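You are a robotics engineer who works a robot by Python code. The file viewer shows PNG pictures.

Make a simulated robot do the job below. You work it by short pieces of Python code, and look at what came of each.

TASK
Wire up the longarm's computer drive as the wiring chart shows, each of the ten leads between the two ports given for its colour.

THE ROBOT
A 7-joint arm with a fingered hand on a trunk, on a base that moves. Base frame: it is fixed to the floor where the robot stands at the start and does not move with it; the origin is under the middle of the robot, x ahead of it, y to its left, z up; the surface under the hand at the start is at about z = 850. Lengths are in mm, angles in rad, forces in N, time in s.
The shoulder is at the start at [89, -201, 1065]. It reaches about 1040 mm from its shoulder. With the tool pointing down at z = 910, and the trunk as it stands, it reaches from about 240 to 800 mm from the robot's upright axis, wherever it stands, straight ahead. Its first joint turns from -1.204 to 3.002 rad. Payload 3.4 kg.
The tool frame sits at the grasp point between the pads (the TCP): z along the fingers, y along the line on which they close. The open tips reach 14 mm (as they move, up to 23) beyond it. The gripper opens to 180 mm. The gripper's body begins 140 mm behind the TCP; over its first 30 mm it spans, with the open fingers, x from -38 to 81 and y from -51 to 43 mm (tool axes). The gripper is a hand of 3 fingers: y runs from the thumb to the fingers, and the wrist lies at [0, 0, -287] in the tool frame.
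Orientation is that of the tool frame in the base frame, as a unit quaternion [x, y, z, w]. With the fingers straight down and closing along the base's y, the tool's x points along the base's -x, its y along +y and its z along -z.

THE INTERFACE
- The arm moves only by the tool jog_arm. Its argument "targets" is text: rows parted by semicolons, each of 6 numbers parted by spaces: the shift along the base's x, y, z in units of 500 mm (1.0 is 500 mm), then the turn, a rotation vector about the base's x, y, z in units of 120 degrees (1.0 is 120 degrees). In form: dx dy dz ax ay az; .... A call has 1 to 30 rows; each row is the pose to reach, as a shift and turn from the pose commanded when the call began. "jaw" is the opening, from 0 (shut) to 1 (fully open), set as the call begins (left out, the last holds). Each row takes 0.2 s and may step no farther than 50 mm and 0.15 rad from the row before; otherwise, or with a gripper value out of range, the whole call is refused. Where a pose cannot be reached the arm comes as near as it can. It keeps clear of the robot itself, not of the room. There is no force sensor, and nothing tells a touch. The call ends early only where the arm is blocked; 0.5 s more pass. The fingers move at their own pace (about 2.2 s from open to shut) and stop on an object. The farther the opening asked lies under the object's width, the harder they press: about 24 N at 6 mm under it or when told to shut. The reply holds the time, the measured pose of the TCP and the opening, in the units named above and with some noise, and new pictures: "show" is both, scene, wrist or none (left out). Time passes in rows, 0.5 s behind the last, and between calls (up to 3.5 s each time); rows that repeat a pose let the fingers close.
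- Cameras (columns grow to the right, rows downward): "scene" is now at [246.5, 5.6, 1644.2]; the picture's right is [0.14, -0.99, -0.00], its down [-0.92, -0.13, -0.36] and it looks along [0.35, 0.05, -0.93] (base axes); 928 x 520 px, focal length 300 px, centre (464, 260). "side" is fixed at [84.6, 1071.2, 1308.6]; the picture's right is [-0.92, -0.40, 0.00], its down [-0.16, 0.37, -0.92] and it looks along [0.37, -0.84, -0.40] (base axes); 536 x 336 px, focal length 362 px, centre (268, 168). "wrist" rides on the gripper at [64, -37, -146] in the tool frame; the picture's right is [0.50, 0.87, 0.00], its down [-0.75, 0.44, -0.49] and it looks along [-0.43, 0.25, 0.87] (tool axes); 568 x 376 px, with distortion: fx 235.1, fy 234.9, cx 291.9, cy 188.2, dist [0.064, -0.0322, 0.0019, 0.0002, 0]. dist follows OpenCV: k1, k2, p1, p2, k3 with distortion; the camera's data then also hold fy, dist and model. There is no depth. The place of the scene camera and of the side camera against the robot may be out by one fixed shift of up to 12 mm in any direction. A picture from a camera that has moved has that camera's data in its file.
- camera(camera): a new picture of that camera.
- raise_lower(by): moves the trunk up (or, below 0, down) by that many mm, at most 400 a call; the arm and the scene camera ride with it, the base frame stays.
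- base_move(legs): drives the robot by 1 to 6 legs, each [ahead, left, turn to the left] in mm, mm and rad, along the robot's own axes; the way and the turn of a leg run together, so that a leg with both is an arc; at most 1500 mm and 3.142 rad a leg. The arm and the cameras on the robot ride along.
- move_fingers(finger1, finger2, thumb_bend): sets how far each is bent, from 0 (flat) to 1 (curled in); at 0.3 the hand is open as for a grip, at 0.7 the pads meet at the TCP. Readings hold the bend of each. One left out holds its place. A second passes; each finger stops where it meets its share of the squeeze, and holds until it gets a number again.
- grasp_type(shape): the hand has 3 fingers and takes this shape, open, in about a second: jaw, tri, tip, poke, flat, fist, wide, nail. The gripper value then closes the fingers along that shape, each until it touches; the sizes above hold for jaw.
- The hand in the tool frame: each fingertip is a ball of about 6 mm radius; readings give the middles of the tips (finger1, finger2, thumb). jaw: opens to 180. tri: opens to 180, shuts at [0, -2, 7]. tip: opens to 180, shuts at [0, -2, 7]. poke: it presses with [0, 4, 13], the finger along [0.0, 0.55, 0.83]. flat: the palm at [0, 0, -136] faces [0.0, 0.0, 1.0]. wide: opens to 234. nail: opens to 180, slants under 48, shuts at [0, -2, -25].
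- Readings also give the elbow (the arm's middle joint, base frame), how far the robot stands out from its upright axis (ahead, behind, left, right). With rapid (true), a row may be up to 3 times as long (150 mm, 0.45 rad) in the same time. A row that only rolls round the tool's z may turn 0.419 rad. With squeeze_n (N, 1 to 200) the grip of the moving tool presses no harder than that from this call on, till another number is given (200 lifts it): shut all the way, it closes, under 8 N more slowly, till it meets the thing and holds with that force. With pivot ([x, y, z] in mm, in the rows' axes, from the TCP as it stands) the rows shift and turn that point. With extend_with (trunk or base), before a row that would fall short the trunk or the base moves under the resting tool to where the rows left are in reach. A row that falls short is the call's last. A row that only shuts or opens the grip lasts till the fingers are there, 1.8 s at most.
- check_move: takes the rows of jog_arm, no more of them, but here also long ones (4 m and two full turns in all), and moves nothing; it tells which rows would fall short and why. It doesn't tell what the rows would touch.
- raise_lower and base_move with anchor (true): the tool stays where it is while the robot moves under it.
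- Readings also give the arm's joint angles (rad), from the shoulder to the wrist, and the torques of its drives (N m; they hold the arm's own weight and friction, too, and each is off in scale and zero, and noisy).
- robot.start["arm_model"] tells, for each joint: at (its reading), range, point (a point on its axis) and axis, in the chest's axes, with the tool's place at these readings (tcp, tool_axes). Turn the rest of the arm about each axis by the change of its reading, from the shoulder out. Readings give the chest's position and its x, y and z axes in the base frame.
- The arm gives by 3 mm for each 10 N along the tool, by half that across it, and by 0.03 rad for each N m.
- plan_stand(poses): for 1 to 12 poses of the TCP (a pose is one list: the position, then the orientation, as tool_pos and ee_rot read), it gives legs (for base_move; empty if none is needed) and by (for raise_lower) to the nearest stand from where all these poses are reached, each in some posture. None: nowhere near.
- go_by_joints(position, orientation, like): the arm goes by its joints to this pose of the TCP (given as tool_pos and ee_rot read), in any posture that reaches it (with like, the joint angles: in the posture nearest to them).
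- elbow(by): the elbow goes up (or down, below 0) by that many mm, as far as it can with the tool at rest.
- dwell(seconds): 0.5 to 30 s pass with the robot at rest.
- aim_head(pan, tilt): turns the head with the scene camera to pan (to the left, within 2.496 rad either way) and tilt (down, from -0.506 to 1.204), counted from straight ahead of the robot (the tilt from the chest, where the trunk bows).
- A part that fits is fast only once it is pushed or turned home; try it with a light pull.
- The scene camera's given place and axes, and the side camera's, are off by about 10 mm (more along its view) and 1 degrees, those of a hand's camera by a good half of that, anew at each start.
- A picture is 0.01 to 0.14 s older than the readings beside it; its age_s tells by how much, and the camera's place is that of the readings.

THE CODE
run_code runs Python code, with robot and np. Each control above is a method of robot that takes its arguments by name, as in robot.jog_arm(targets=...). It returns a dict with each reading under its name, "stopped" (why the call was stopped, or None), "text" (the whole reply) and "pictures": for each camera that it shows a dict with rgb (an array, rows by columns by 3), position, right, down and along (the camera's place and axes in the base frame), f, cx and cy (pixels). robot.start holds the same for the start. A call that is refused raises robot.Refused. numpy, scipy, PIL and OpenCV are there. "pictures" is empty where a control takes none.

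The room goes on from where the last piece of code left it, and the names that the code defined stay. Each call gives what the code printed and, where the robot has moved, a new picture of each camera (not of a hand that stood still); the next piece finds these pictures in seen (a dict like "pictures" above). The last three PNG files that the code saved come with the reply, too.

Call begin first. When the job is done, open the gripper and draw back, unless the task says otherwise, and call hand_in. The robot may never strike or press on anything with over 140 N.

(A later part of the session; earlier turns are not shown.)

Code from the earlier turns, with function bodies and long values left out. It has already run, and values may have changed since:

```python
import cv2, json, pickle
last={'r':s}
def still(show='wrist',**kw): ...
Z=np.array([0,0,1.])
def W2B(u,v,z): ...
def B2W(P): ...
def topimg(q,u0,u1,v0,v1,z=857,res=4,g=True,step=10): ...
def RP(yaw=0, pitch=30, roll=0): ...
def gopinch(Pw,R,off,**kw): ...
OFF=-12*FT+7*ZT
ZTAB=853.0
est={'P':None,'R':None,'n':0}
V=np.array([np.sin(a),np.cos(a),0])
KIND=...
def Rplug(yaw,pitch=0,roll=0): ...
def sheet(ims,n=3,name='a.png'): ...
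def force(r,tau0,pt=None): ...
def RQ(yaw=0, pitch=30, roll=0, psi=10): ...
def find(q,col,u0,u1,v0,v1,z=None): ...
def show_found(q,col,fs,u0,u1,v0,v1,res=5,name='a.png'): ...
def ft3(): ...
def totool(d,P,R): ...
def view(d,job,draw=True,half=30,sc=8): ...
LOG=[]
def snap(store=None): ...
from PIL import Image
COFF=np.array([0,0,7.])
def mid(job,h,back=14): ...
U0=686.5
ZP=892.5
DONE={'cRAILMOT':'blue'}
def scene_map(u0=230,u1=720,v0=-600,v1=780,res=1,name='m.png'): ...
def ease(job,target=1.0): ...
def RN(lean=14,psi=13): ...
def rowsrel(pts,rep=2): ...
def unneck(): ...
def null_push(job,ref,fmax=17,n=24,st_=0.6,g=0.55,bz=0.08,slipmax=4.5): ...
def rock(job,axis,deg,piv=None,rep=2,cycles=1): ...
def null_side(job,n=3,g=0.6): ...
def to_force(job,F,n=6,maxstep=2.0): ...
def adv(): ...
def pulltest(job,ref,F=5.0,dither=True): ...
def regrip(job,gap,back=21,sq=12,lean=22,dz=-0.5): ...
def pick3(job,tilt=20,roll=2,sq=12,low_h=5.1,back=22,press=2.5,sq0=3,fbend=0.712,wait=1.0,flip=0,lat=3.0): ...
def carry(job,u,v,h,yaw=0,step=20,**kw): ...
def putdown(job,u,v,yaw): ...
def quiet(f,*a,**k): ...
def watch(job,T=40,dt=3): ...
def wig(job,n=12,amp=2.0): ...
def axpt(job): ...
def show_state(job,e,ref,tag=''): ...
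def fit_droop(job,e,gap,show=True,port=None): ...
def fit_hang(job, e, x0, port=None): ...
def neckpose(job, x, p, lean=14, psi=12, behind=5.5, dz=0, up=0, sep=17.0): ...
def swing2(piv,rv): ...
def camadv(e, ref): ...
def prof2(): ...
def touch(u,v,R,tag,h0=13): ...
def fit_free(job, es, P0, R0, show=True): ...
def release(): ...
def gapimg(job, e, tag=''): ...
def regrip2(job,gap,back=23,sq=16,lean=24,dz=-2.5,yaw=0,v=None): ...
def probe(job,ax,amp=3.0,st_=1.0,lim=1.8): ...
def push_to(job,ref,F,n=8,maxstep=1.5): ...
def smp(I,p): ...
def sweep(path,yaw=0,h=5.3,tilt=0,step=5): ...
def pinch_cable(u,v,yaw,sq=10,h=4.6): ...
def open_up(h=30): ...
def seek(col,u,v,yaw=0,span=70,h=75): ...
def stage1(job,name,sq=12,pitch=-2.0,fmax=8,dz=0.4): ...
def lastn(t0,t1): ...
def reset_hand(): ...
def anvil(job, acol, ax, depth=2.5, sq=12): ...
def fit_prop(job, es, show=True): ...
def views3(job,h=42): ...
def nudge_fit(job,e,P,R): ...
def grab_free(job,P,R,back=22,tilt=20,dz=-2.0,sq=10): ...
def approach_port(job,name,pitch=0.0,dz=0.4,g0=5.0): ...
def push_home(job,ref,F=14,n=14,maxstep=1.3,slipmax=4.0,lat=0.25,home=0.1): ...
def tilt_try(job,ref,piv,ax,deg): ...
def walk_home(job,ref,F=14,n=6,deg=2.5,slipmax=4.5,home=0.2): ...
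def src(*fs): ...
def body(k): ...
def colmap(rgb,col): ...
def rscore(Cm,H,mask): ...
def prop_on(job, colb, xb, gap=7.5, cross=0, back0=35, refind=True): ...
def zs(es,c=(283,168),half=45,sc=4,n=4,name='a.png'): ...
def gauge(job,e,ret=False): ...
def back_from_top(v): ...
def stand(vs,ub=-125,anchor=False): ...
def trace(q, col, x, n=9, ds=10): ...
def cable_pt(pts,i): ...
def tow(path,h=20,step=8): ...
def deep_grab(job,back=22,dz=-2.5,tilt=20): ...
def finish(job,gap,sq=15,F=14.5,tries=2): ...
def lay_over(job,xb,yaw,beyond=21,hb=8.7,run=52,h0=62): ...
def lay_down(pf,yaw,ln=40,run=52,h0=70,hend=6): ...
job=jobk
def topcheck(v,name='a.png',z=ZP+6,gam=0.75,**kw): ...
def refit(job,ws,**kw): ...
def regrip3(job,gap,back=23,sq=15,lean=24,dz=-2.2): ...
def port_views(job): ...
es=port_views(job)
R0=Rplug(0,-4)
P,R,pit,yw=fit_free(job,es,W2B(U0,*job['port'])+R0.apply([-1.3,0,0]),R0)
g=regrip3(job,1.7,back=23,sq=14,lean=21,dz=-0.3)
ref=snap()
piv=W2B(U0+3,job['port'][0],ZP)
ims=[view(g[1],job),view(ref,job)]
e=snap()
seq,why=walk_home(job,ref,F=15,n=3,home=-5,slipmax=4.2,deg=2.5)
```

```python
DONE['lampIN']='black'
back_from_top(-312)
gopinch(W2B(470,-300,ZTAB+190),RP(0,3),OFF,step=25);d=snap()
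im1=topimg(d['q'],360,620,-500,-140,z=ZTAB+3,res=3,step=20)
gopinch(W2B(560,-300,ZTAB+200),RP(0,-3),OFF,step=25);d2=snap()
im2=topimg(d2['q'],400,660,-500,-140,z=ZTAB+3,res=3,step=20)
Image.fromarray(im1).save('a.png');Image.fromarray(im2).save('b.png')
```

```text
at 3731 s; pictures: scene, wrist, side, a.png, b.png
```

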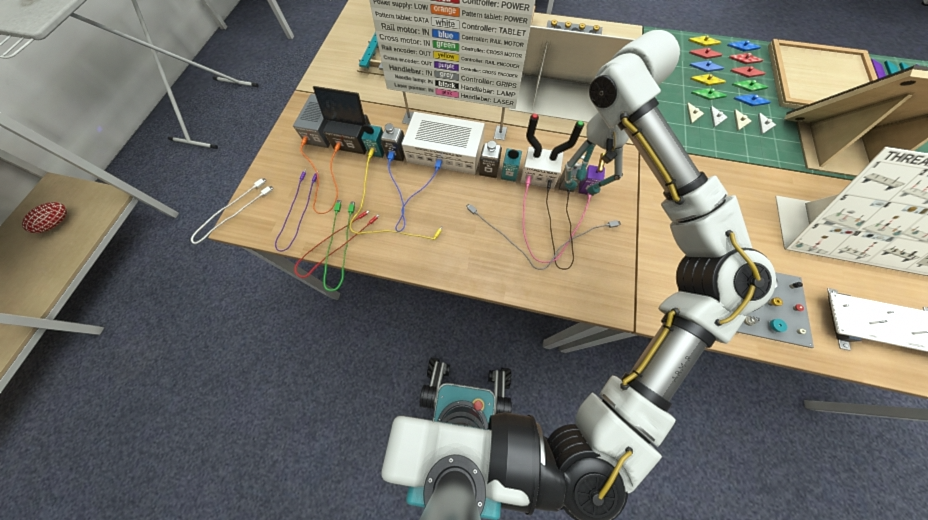

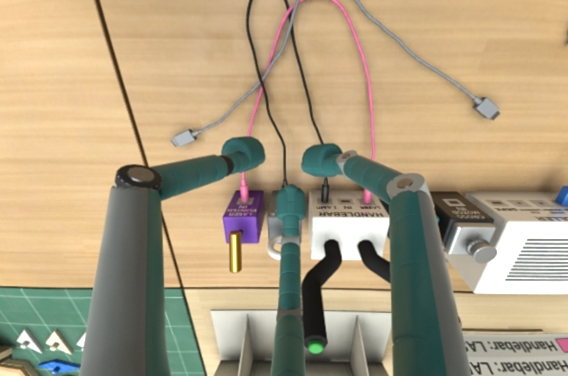

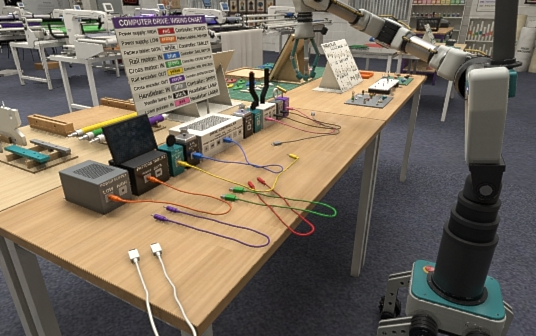

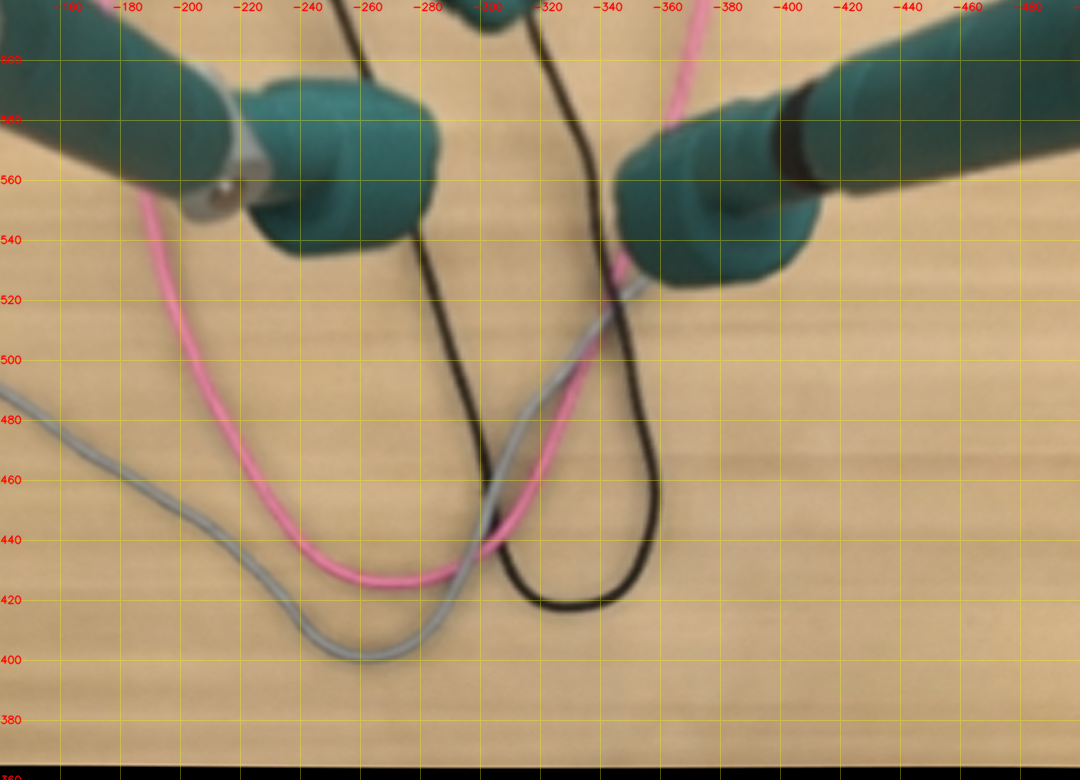

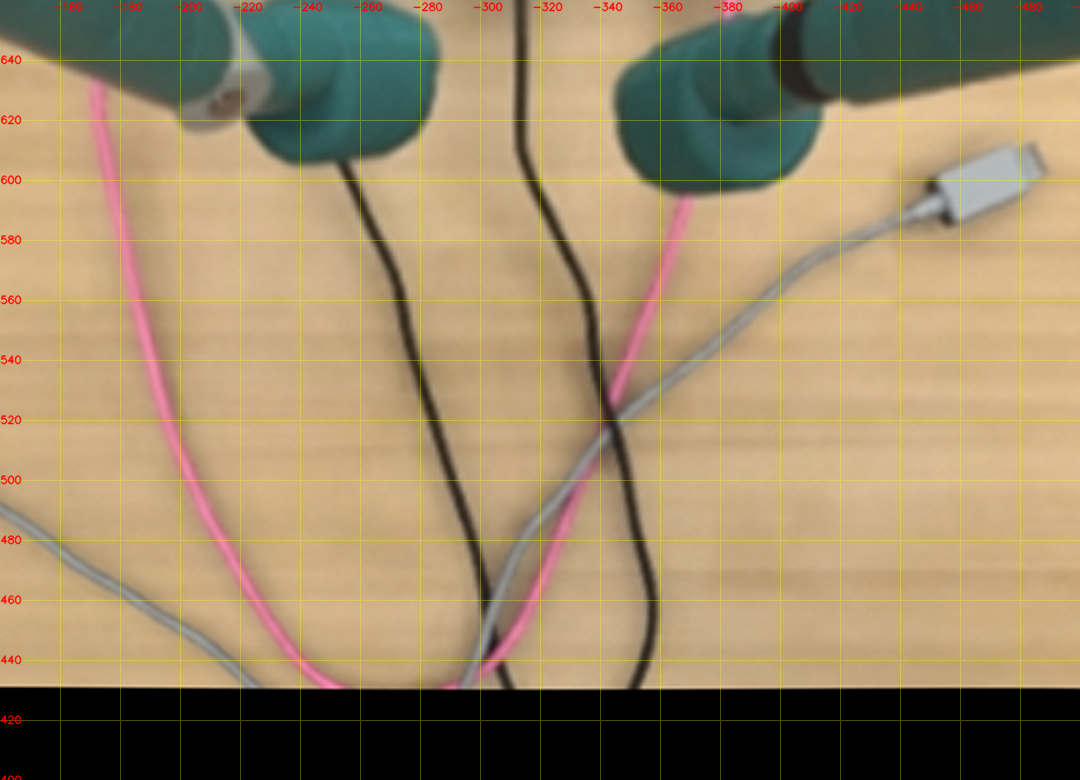

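```python
gopinch(W2B(450,-380,ZTAB+120),RQ(-30,0,0,0),COFF,step=25)
stand(-240)
es=pinch_cable(404,-274,-68);ims=[]
for p,h in(((405,-250,-65),35),((400,-200,-60),45),((390,-150,-58),45),((380,-100,-58),45)):
    e=tow([p],h=h,step=6);p_=robot.camera(camera='side')['pictures']['side'];ims.append(cv2.resize(p_['rgb'][90:190,250:400],None,fx=4,fy=4,interpolation=cv2.INTER_CUBIC))
sheet(ims,2);scene_map(res=1.2)
```

```text
base at [-128.2, -31.9, -0.007] tool [ 447. -277.  983.]
[[4.1, 1.9, 8.2], [-2.4, 2.0, 8.2], [0.1, -9.4, 7.8]]
[[4.1, 1.9, 8.2], [-2.4, 2.0, 8.2], [0.1, -9.4, 7.8]]
at 3765 s; pictures: scene, wrist, side, a.png, m.png
```

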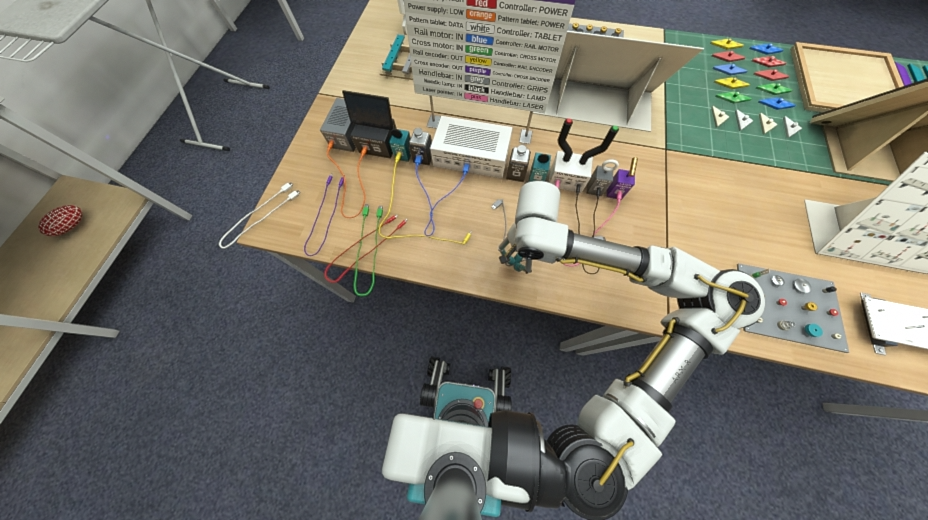

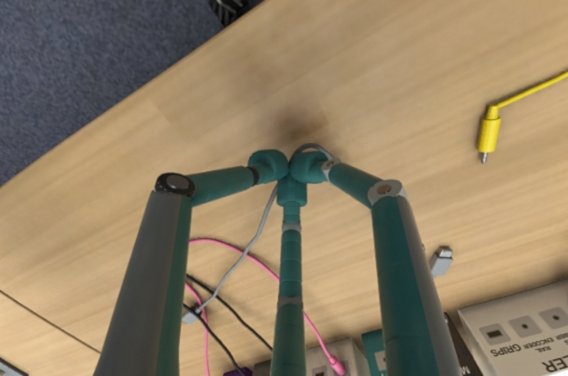

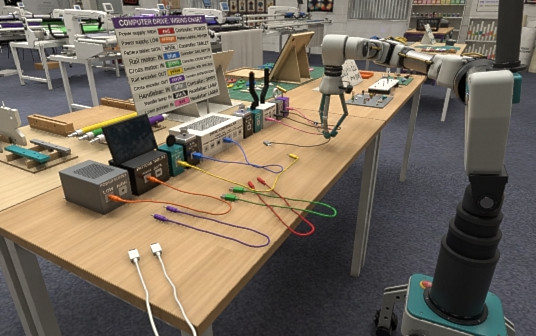

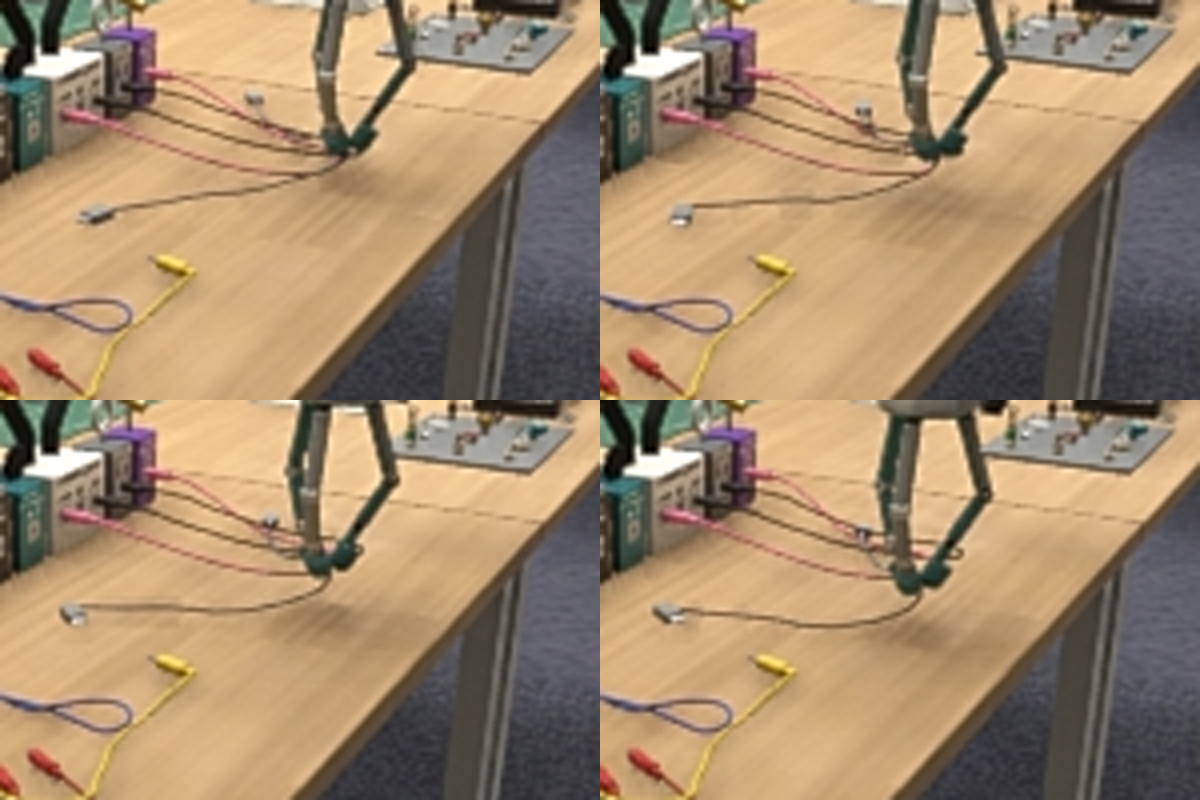

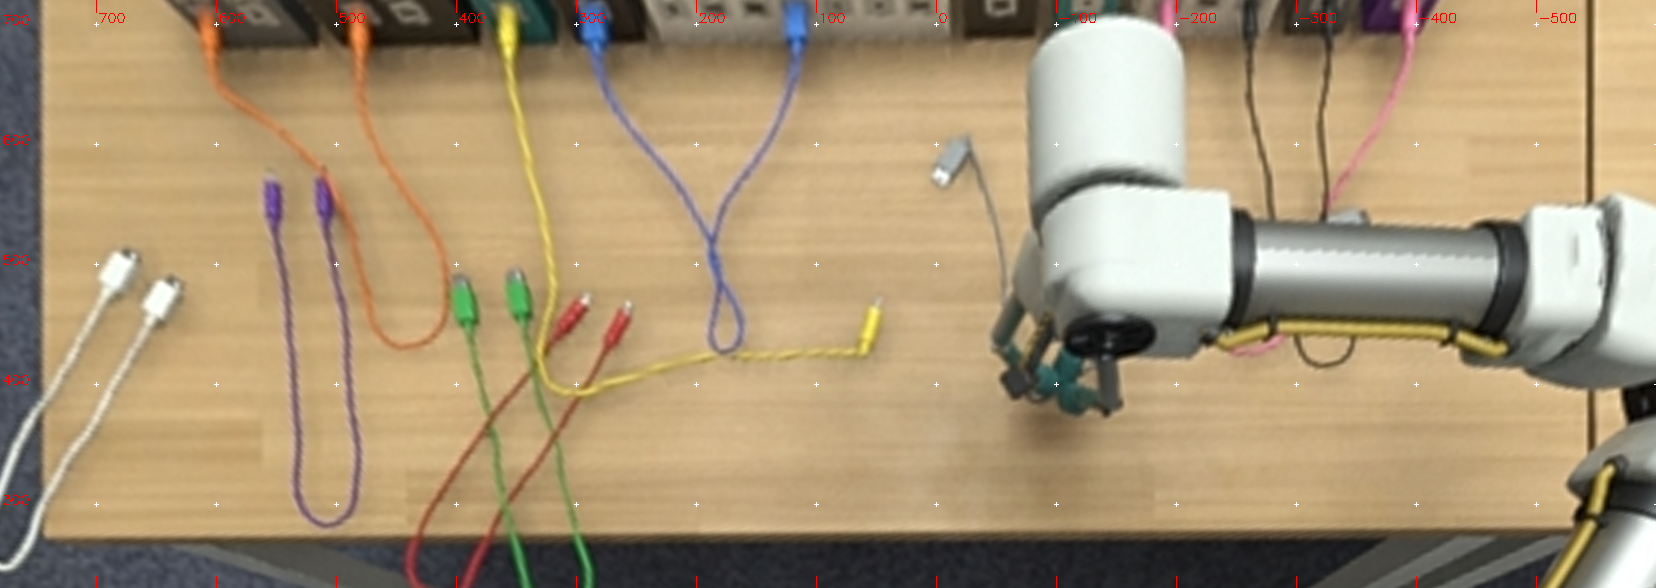

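```python
def sidecrop(box=(250,90,400,190),sc=4):
    p_=robot.camera(camera='side')['pictures']['side'];return cv2.resize(p_['rgb'][box[1]:box[3],box[0]:box[2]],None,fx=sc,fy=sc,interpolation=cv2.INTER_CUBIC)
ims=[];ws=[]
for p,h in(((375,-100,-58),85),((365,-92,-58),110),((355,-80,-58),110)):
    e=tow([p],h=h,step=5);ws.append(cv2.resize(e['w']['rgb'][200:376,130:330],None,fx=3,fy=3,interpolation=cv2.INTER_CUBIC));ims.append(sidecrop((250,70,400,170)))
sheet(ims,3);sheet(ws,3,'b.png')
```

```text
at 3771 s; pictures: scene, wrist, side, a.png, b.png
```

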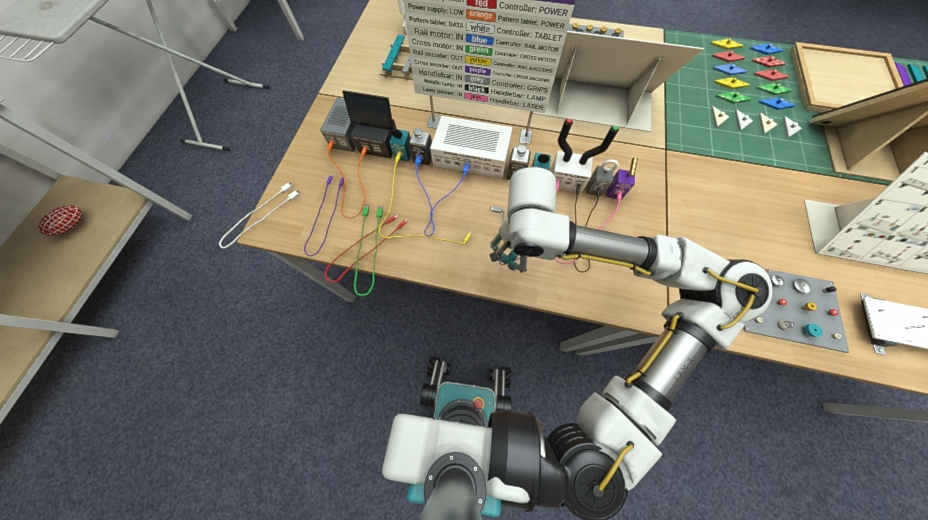

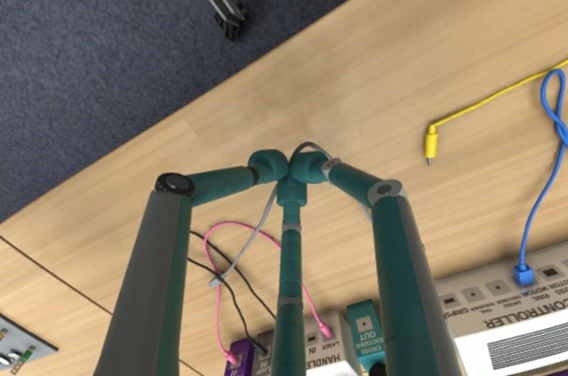

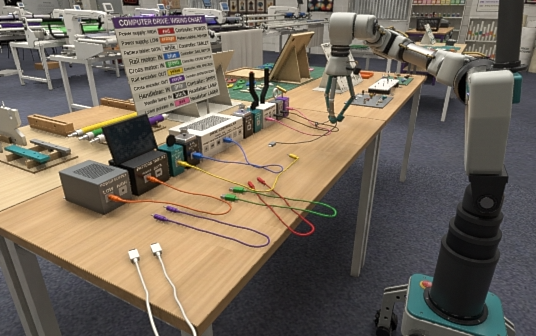

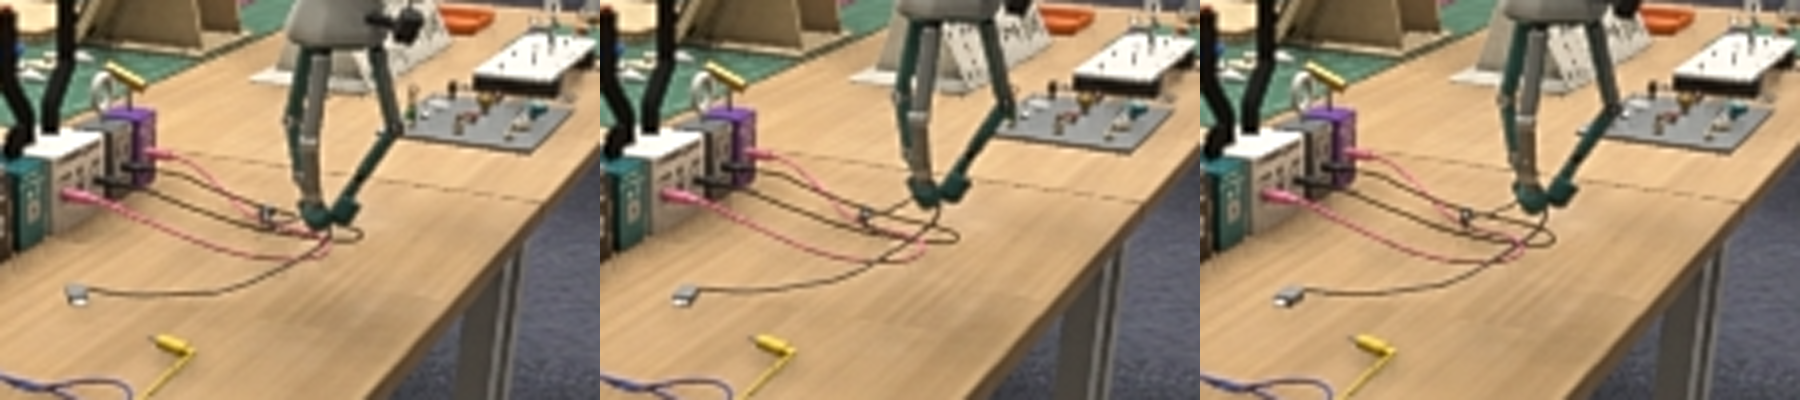

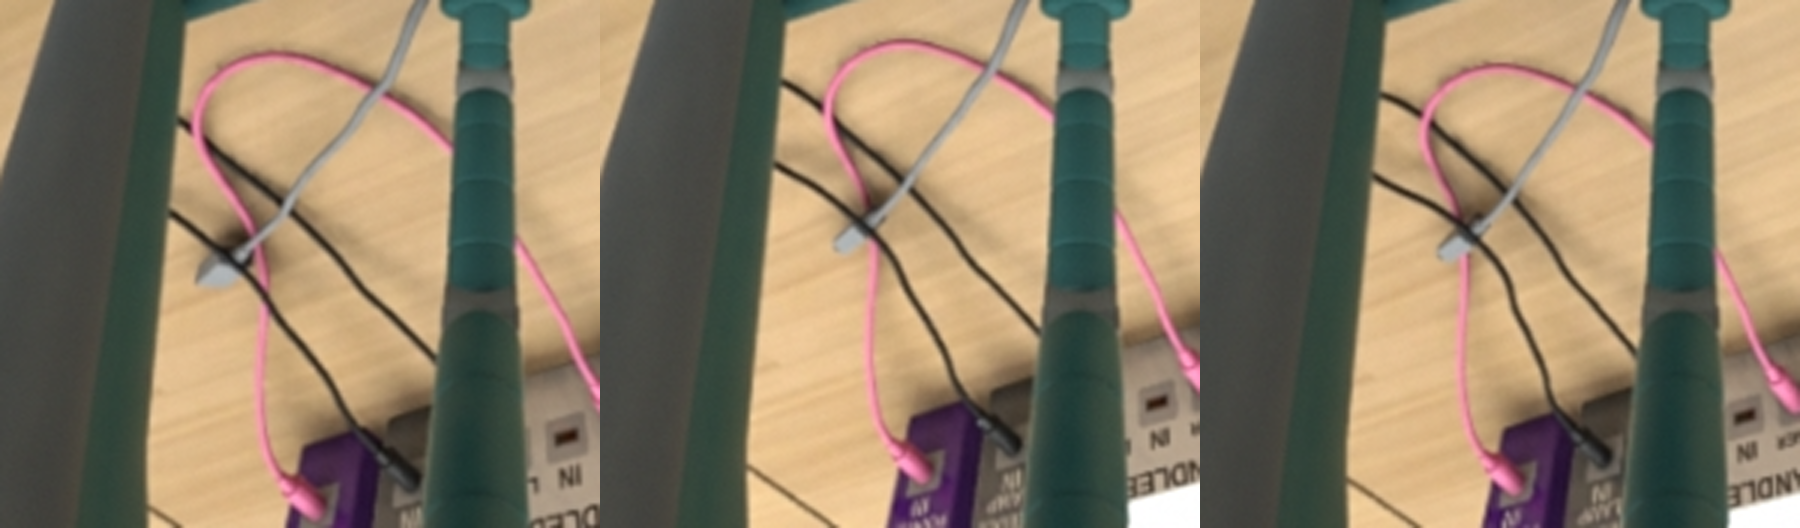

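```python
tau0=np.array(still('none')['joint torques']);ims=[];ws=[]
for p,h in(((350,-68,-58),115),((345,-55,-58),120),((340,-40,-58),125),((335,-25,-58),130)):
    e=tow([p],h=h,step=4);ws.append(cv2.resize(e['w']['rgb'][200:376,150:310],None,fx=3,fy=3,interpolation=cv2.INTER_CUBIC));ims.append(sidecrop((250,70,370,170)));print(np.round(force(e['r'],tau0),1),ft3()[2])
sheet(ims,4);sheet(ws,4,'b.png')
```

```text
[-0.  -0.1 -0.4] [-0.1, -9.2, 8.3]
[-0.2 -0.1 -0.7] [-0.1, -9.2, 8.3]
[-0.3 -0.2  0. ] [-0.1, -9.2, 8.3]
[-0.2 -0.1 -0.4] [-0.1, -9.2, 8.3]
at 3778 s; pictures: scene, wrist, side, a.png, b.png
```

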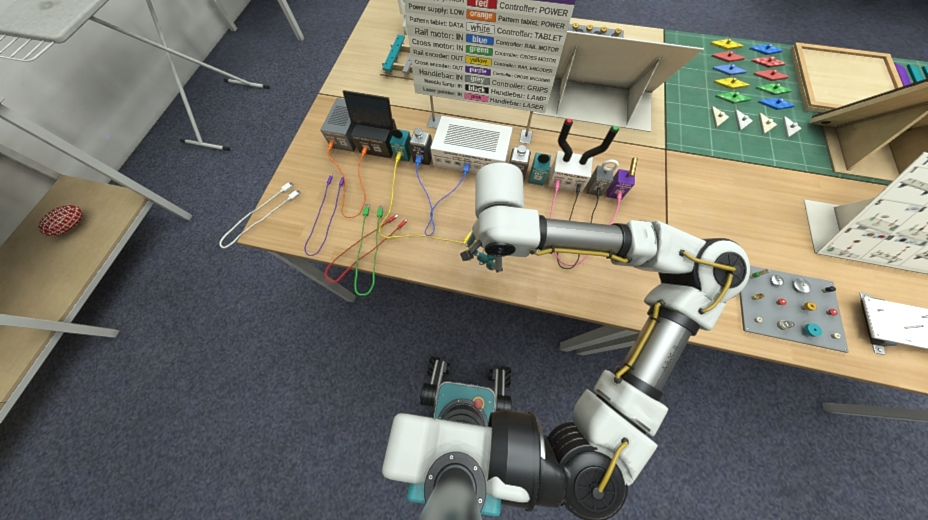

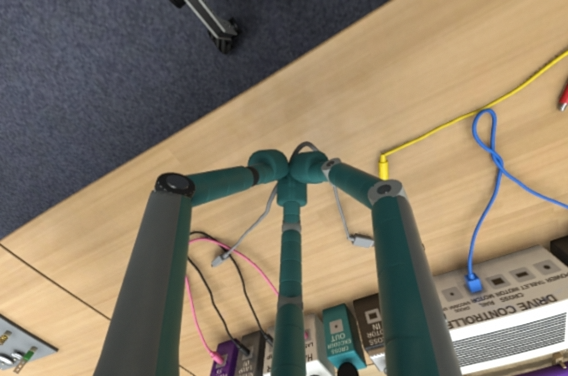

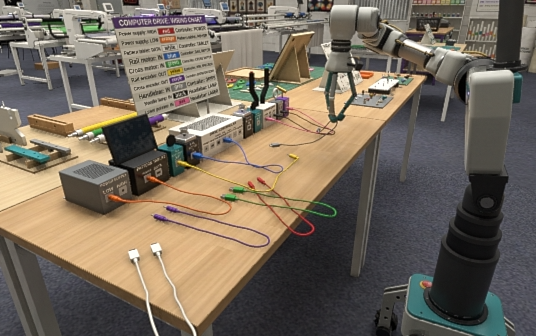

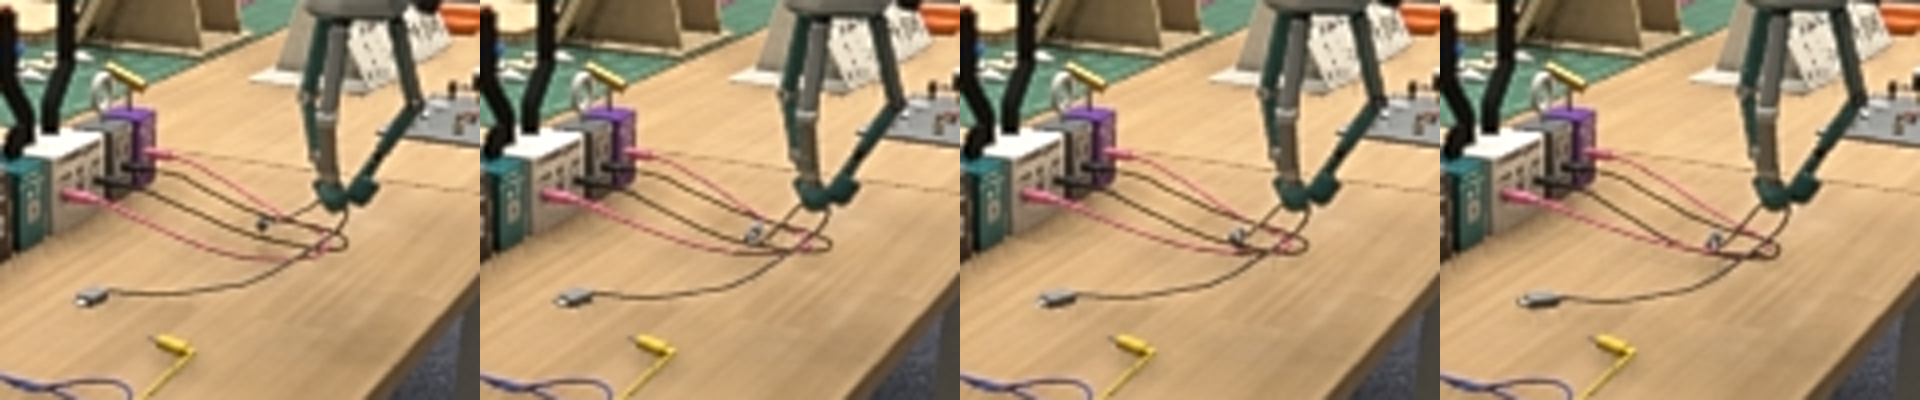

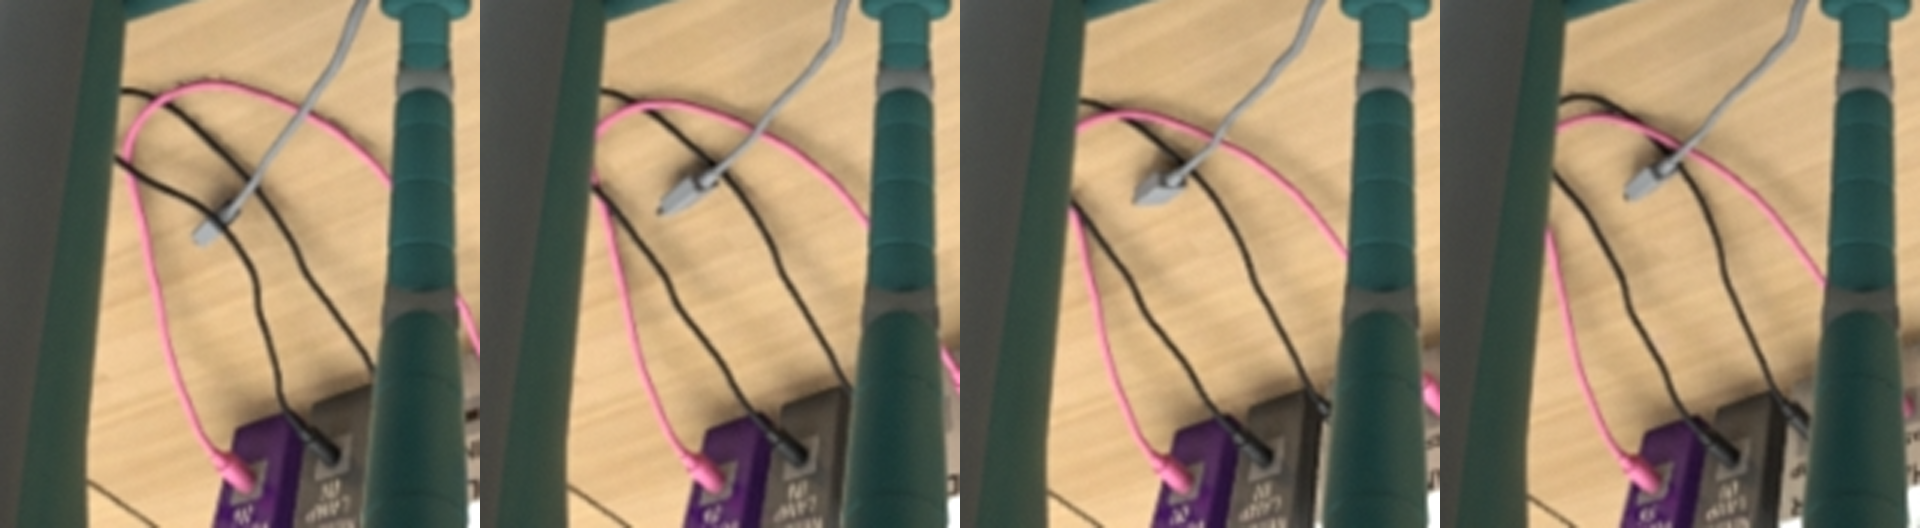

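```python
ims=[];ws=[]
for p,h in(((380,-65,-58),200),((385,-55,-55),225),((375,-20,-45),225),((350,0,-35),200)):
    e=tow([p],h=h,step=6);ws.append(cv2.resize(e['w']['rgb'][130:376,150:450],None,fx=1.6,fy=1.6,interpolation=cv2.INTER_CUBIC));ims.append(sidecrop((240,50,360,170)))
sheet(ims,4);sheet(ws,4,'b.png')
```

```text
at 3788 s; pictures: scene, wrist, side, a.png, b.png
```

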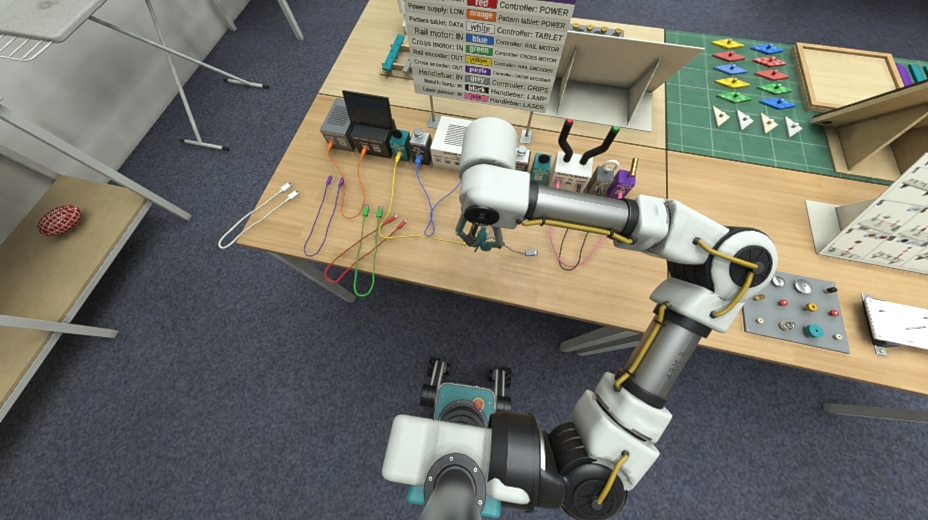

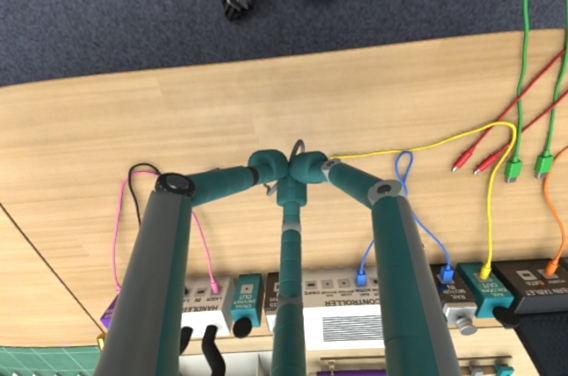

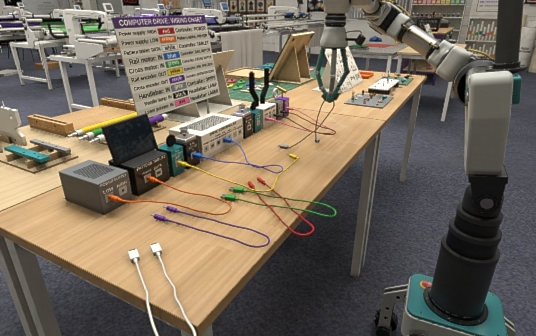

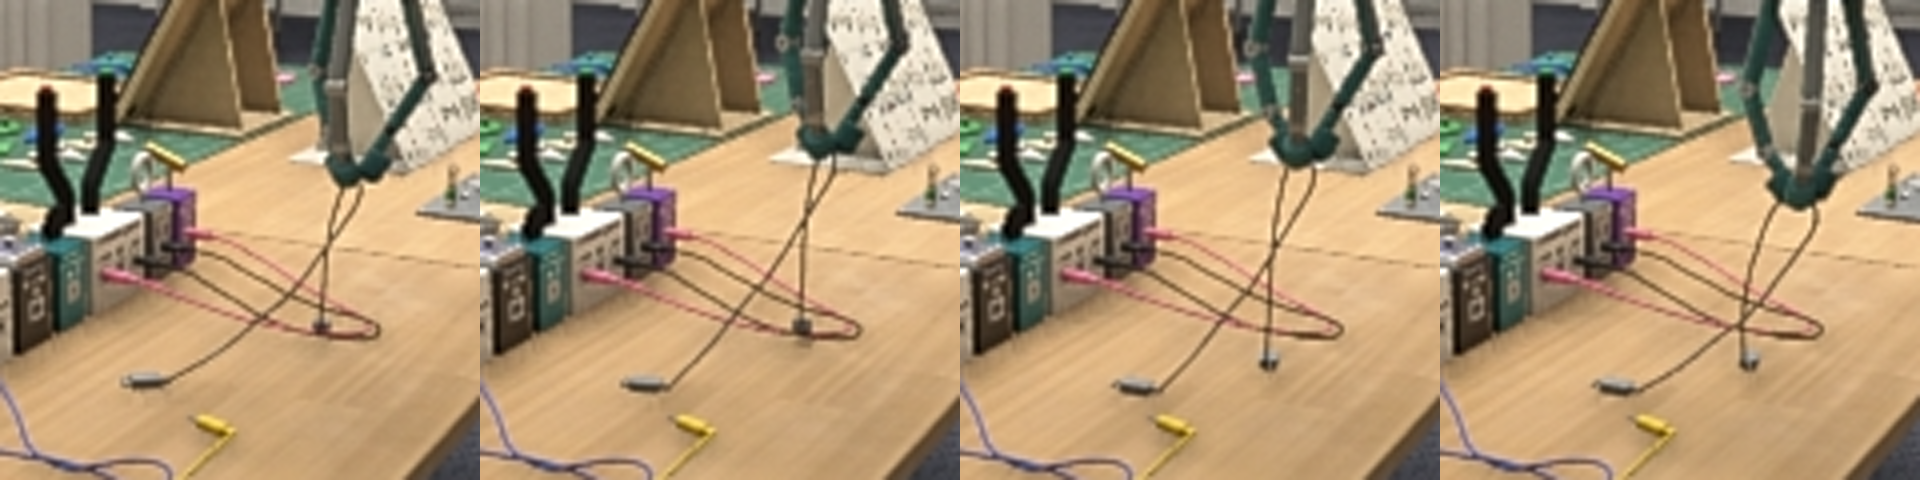

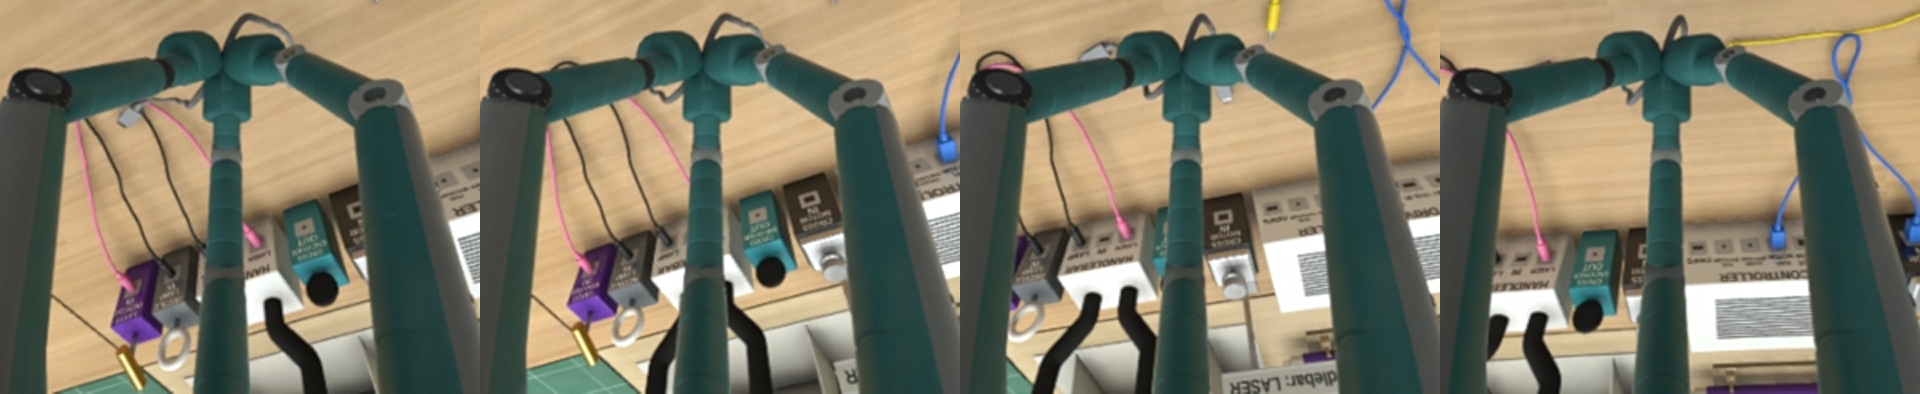

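```python
for p,h in(((325,40,-45),150),((305,75,-52),95),((295,95,-58),45),((292,100,-60),8)): e=tow([p],h=h,step=8)
open_up(30)
gopinch(W2B(470,-40,ZTAB+130),RP(0,5),OFF,step=25);d=snap()
fs=find(d['q'],'grey',390,600,-200,60);show_found(d['q'],'grey',fs,380,600,-200,100,res=4)
gopinch(W2B(500,-330,ZTAB+150),RP(0,5),OFF,step=30)
scene_map(res=1.2)
```

```text
grey [507.69  -9.61  -6.18] 0.44
grey [ 439.36 -134.53  -72.29] 0.85
at 3808 s; pictures: scene, wrist, side, a.png, m.png
```

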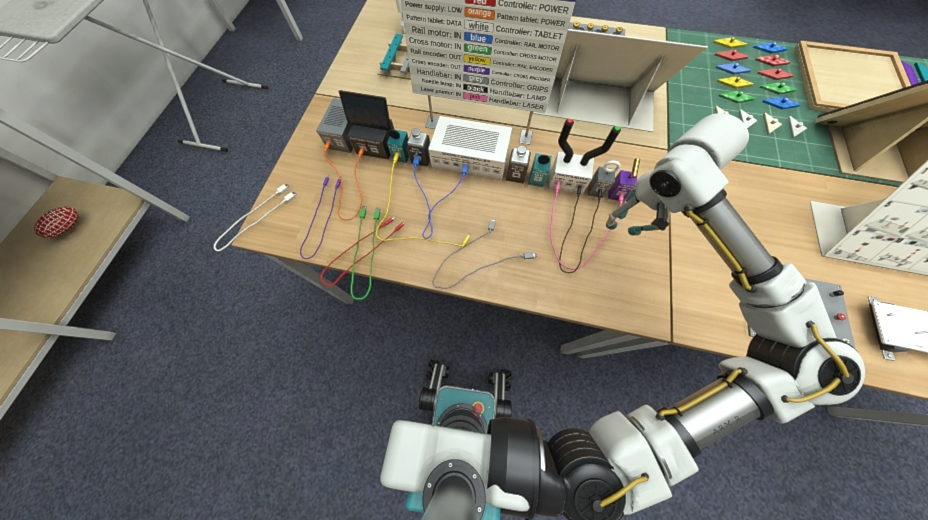

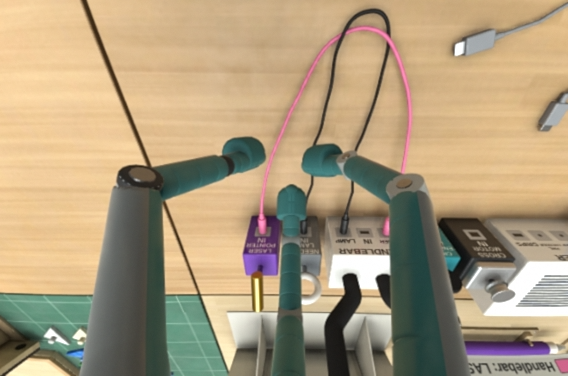

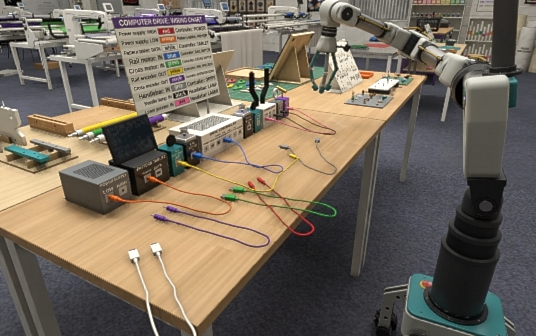

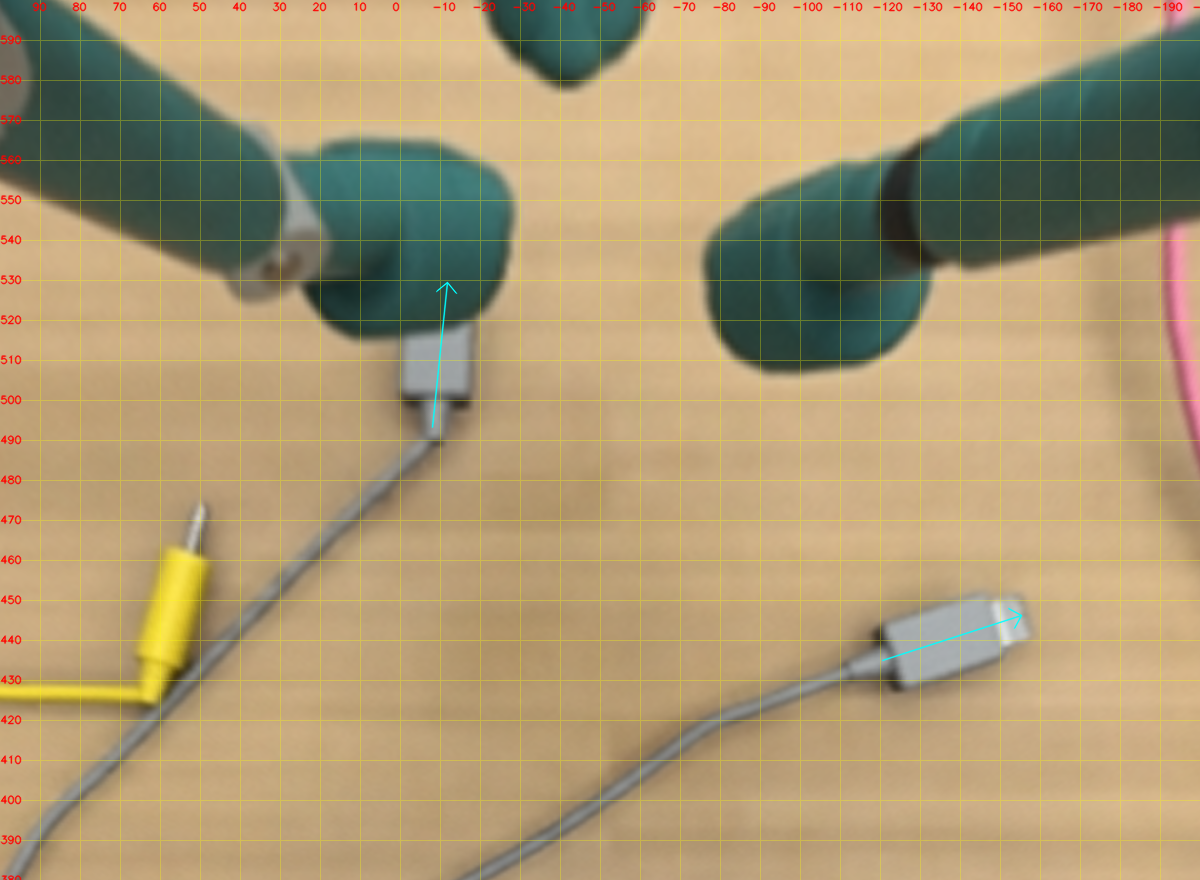

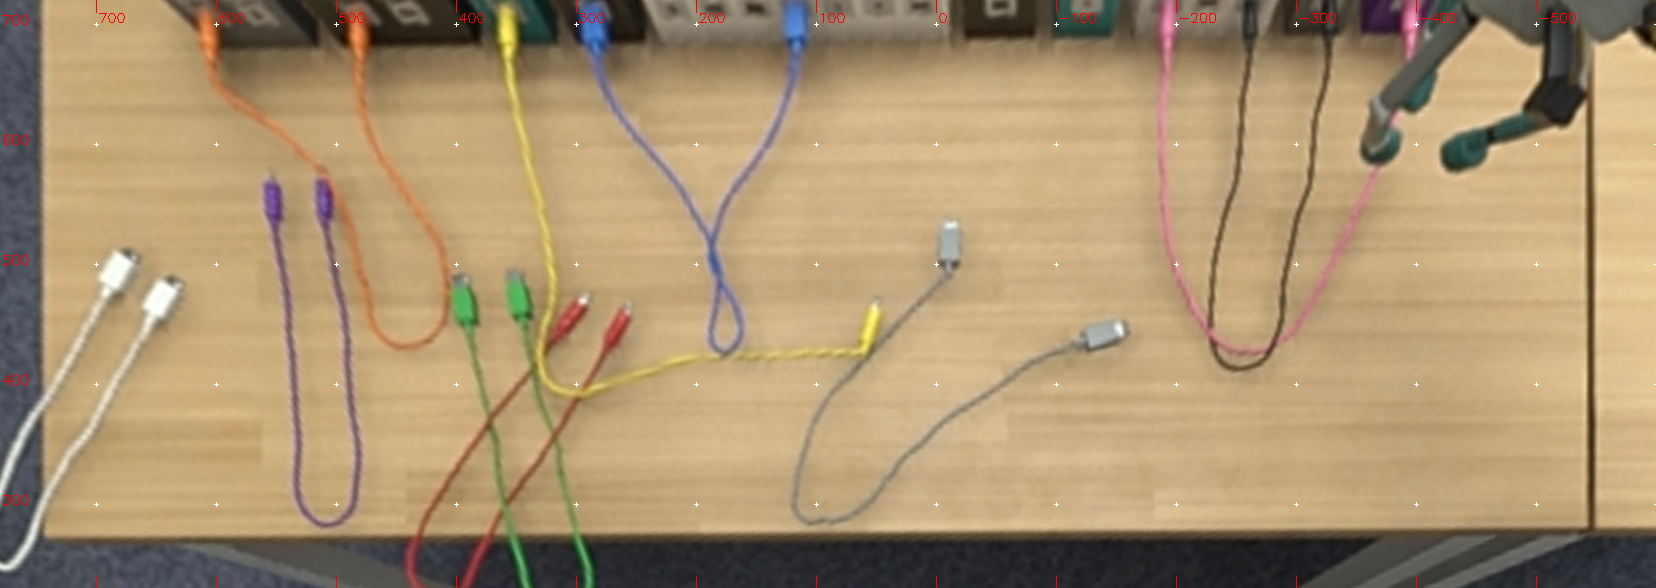

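```python
job=dict(col='grey',k=KIND['usb'],x=np.array([439.4,-134.5,-72.3]))
gopinch(mid(job,60,19),RQ(job['x'][2],20,0,0),COFF,step=35)
ds=pick3(job,tilt=20,roll=1,sq=14,back=20,press=2.5,sq0=3,low_h=4.5,fbend=0.708)
sheet([view(x,job,draw=i in(0,3)) for i,x in enumerate((ds[0],ds[1],ds[-2],ds[-1]))],4)
```

```text
preset [[5.9, 2.4, 8.1], [-6.4, 2.9, 8.7], [0.2, -29.4, 7.6]]
fit [ 439.98 -134.78  -71.41] 0.7
fit [ 440.33 -134.96  -72.77] 0.68
fit [ 440.48 -134.68  -72.22] 0.69
shut [[3.6, 2.4, 7.2], [-4.7, 1.8, 6.2], [-0.3, -25.0, 7.2]] 18.3
hand fit: shift [ 0.19  0.41 -0.  ] yaw,pitch,roll [-0.01 -0.16 -0.03] score 7.28 0.56
[[-23.5, 12.8, -0.2], [-16.0, 12.2, 3.6], [-19.7, -14.6, 0.7]]
pressed [[3.6, 2.4, 7.2], [-4.7, 1.8, 6.2], [-0.3, -25.0, 7.2]] [ 0.55 -0.32  2.71] [-0.23  0.41  1.  ]
squeezed [[3.5, 2.4, 6.3], [-4.5, 2.6, 7.4], [0.0, -24.6, 6.0]] [-0.06 -0.32  1.52] [0.18 1.07 0.97]
lifted [[3.6, 2.5, 7.1], [-4.5, 2.6, 7.4], [-0.6, -24.1, 7.2]] [0.11 0.52 0.98]
hand fit: shift [ 0.06  0.51 -0.09] yaw,pitch,roll [-0.15 -0.7  -0.17] score 7.42 0.56
in hand [-18.84 -10.34  14.8 ] [-0.93 -0.01  0.36] tips on plug [[-23.8, 12.7, -0.5], [-16.1, 12.8, 2.1], [-19.7, -13.9, 0.3]]
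at 3825 s; pictures: scene, wrist, side, a.png
```

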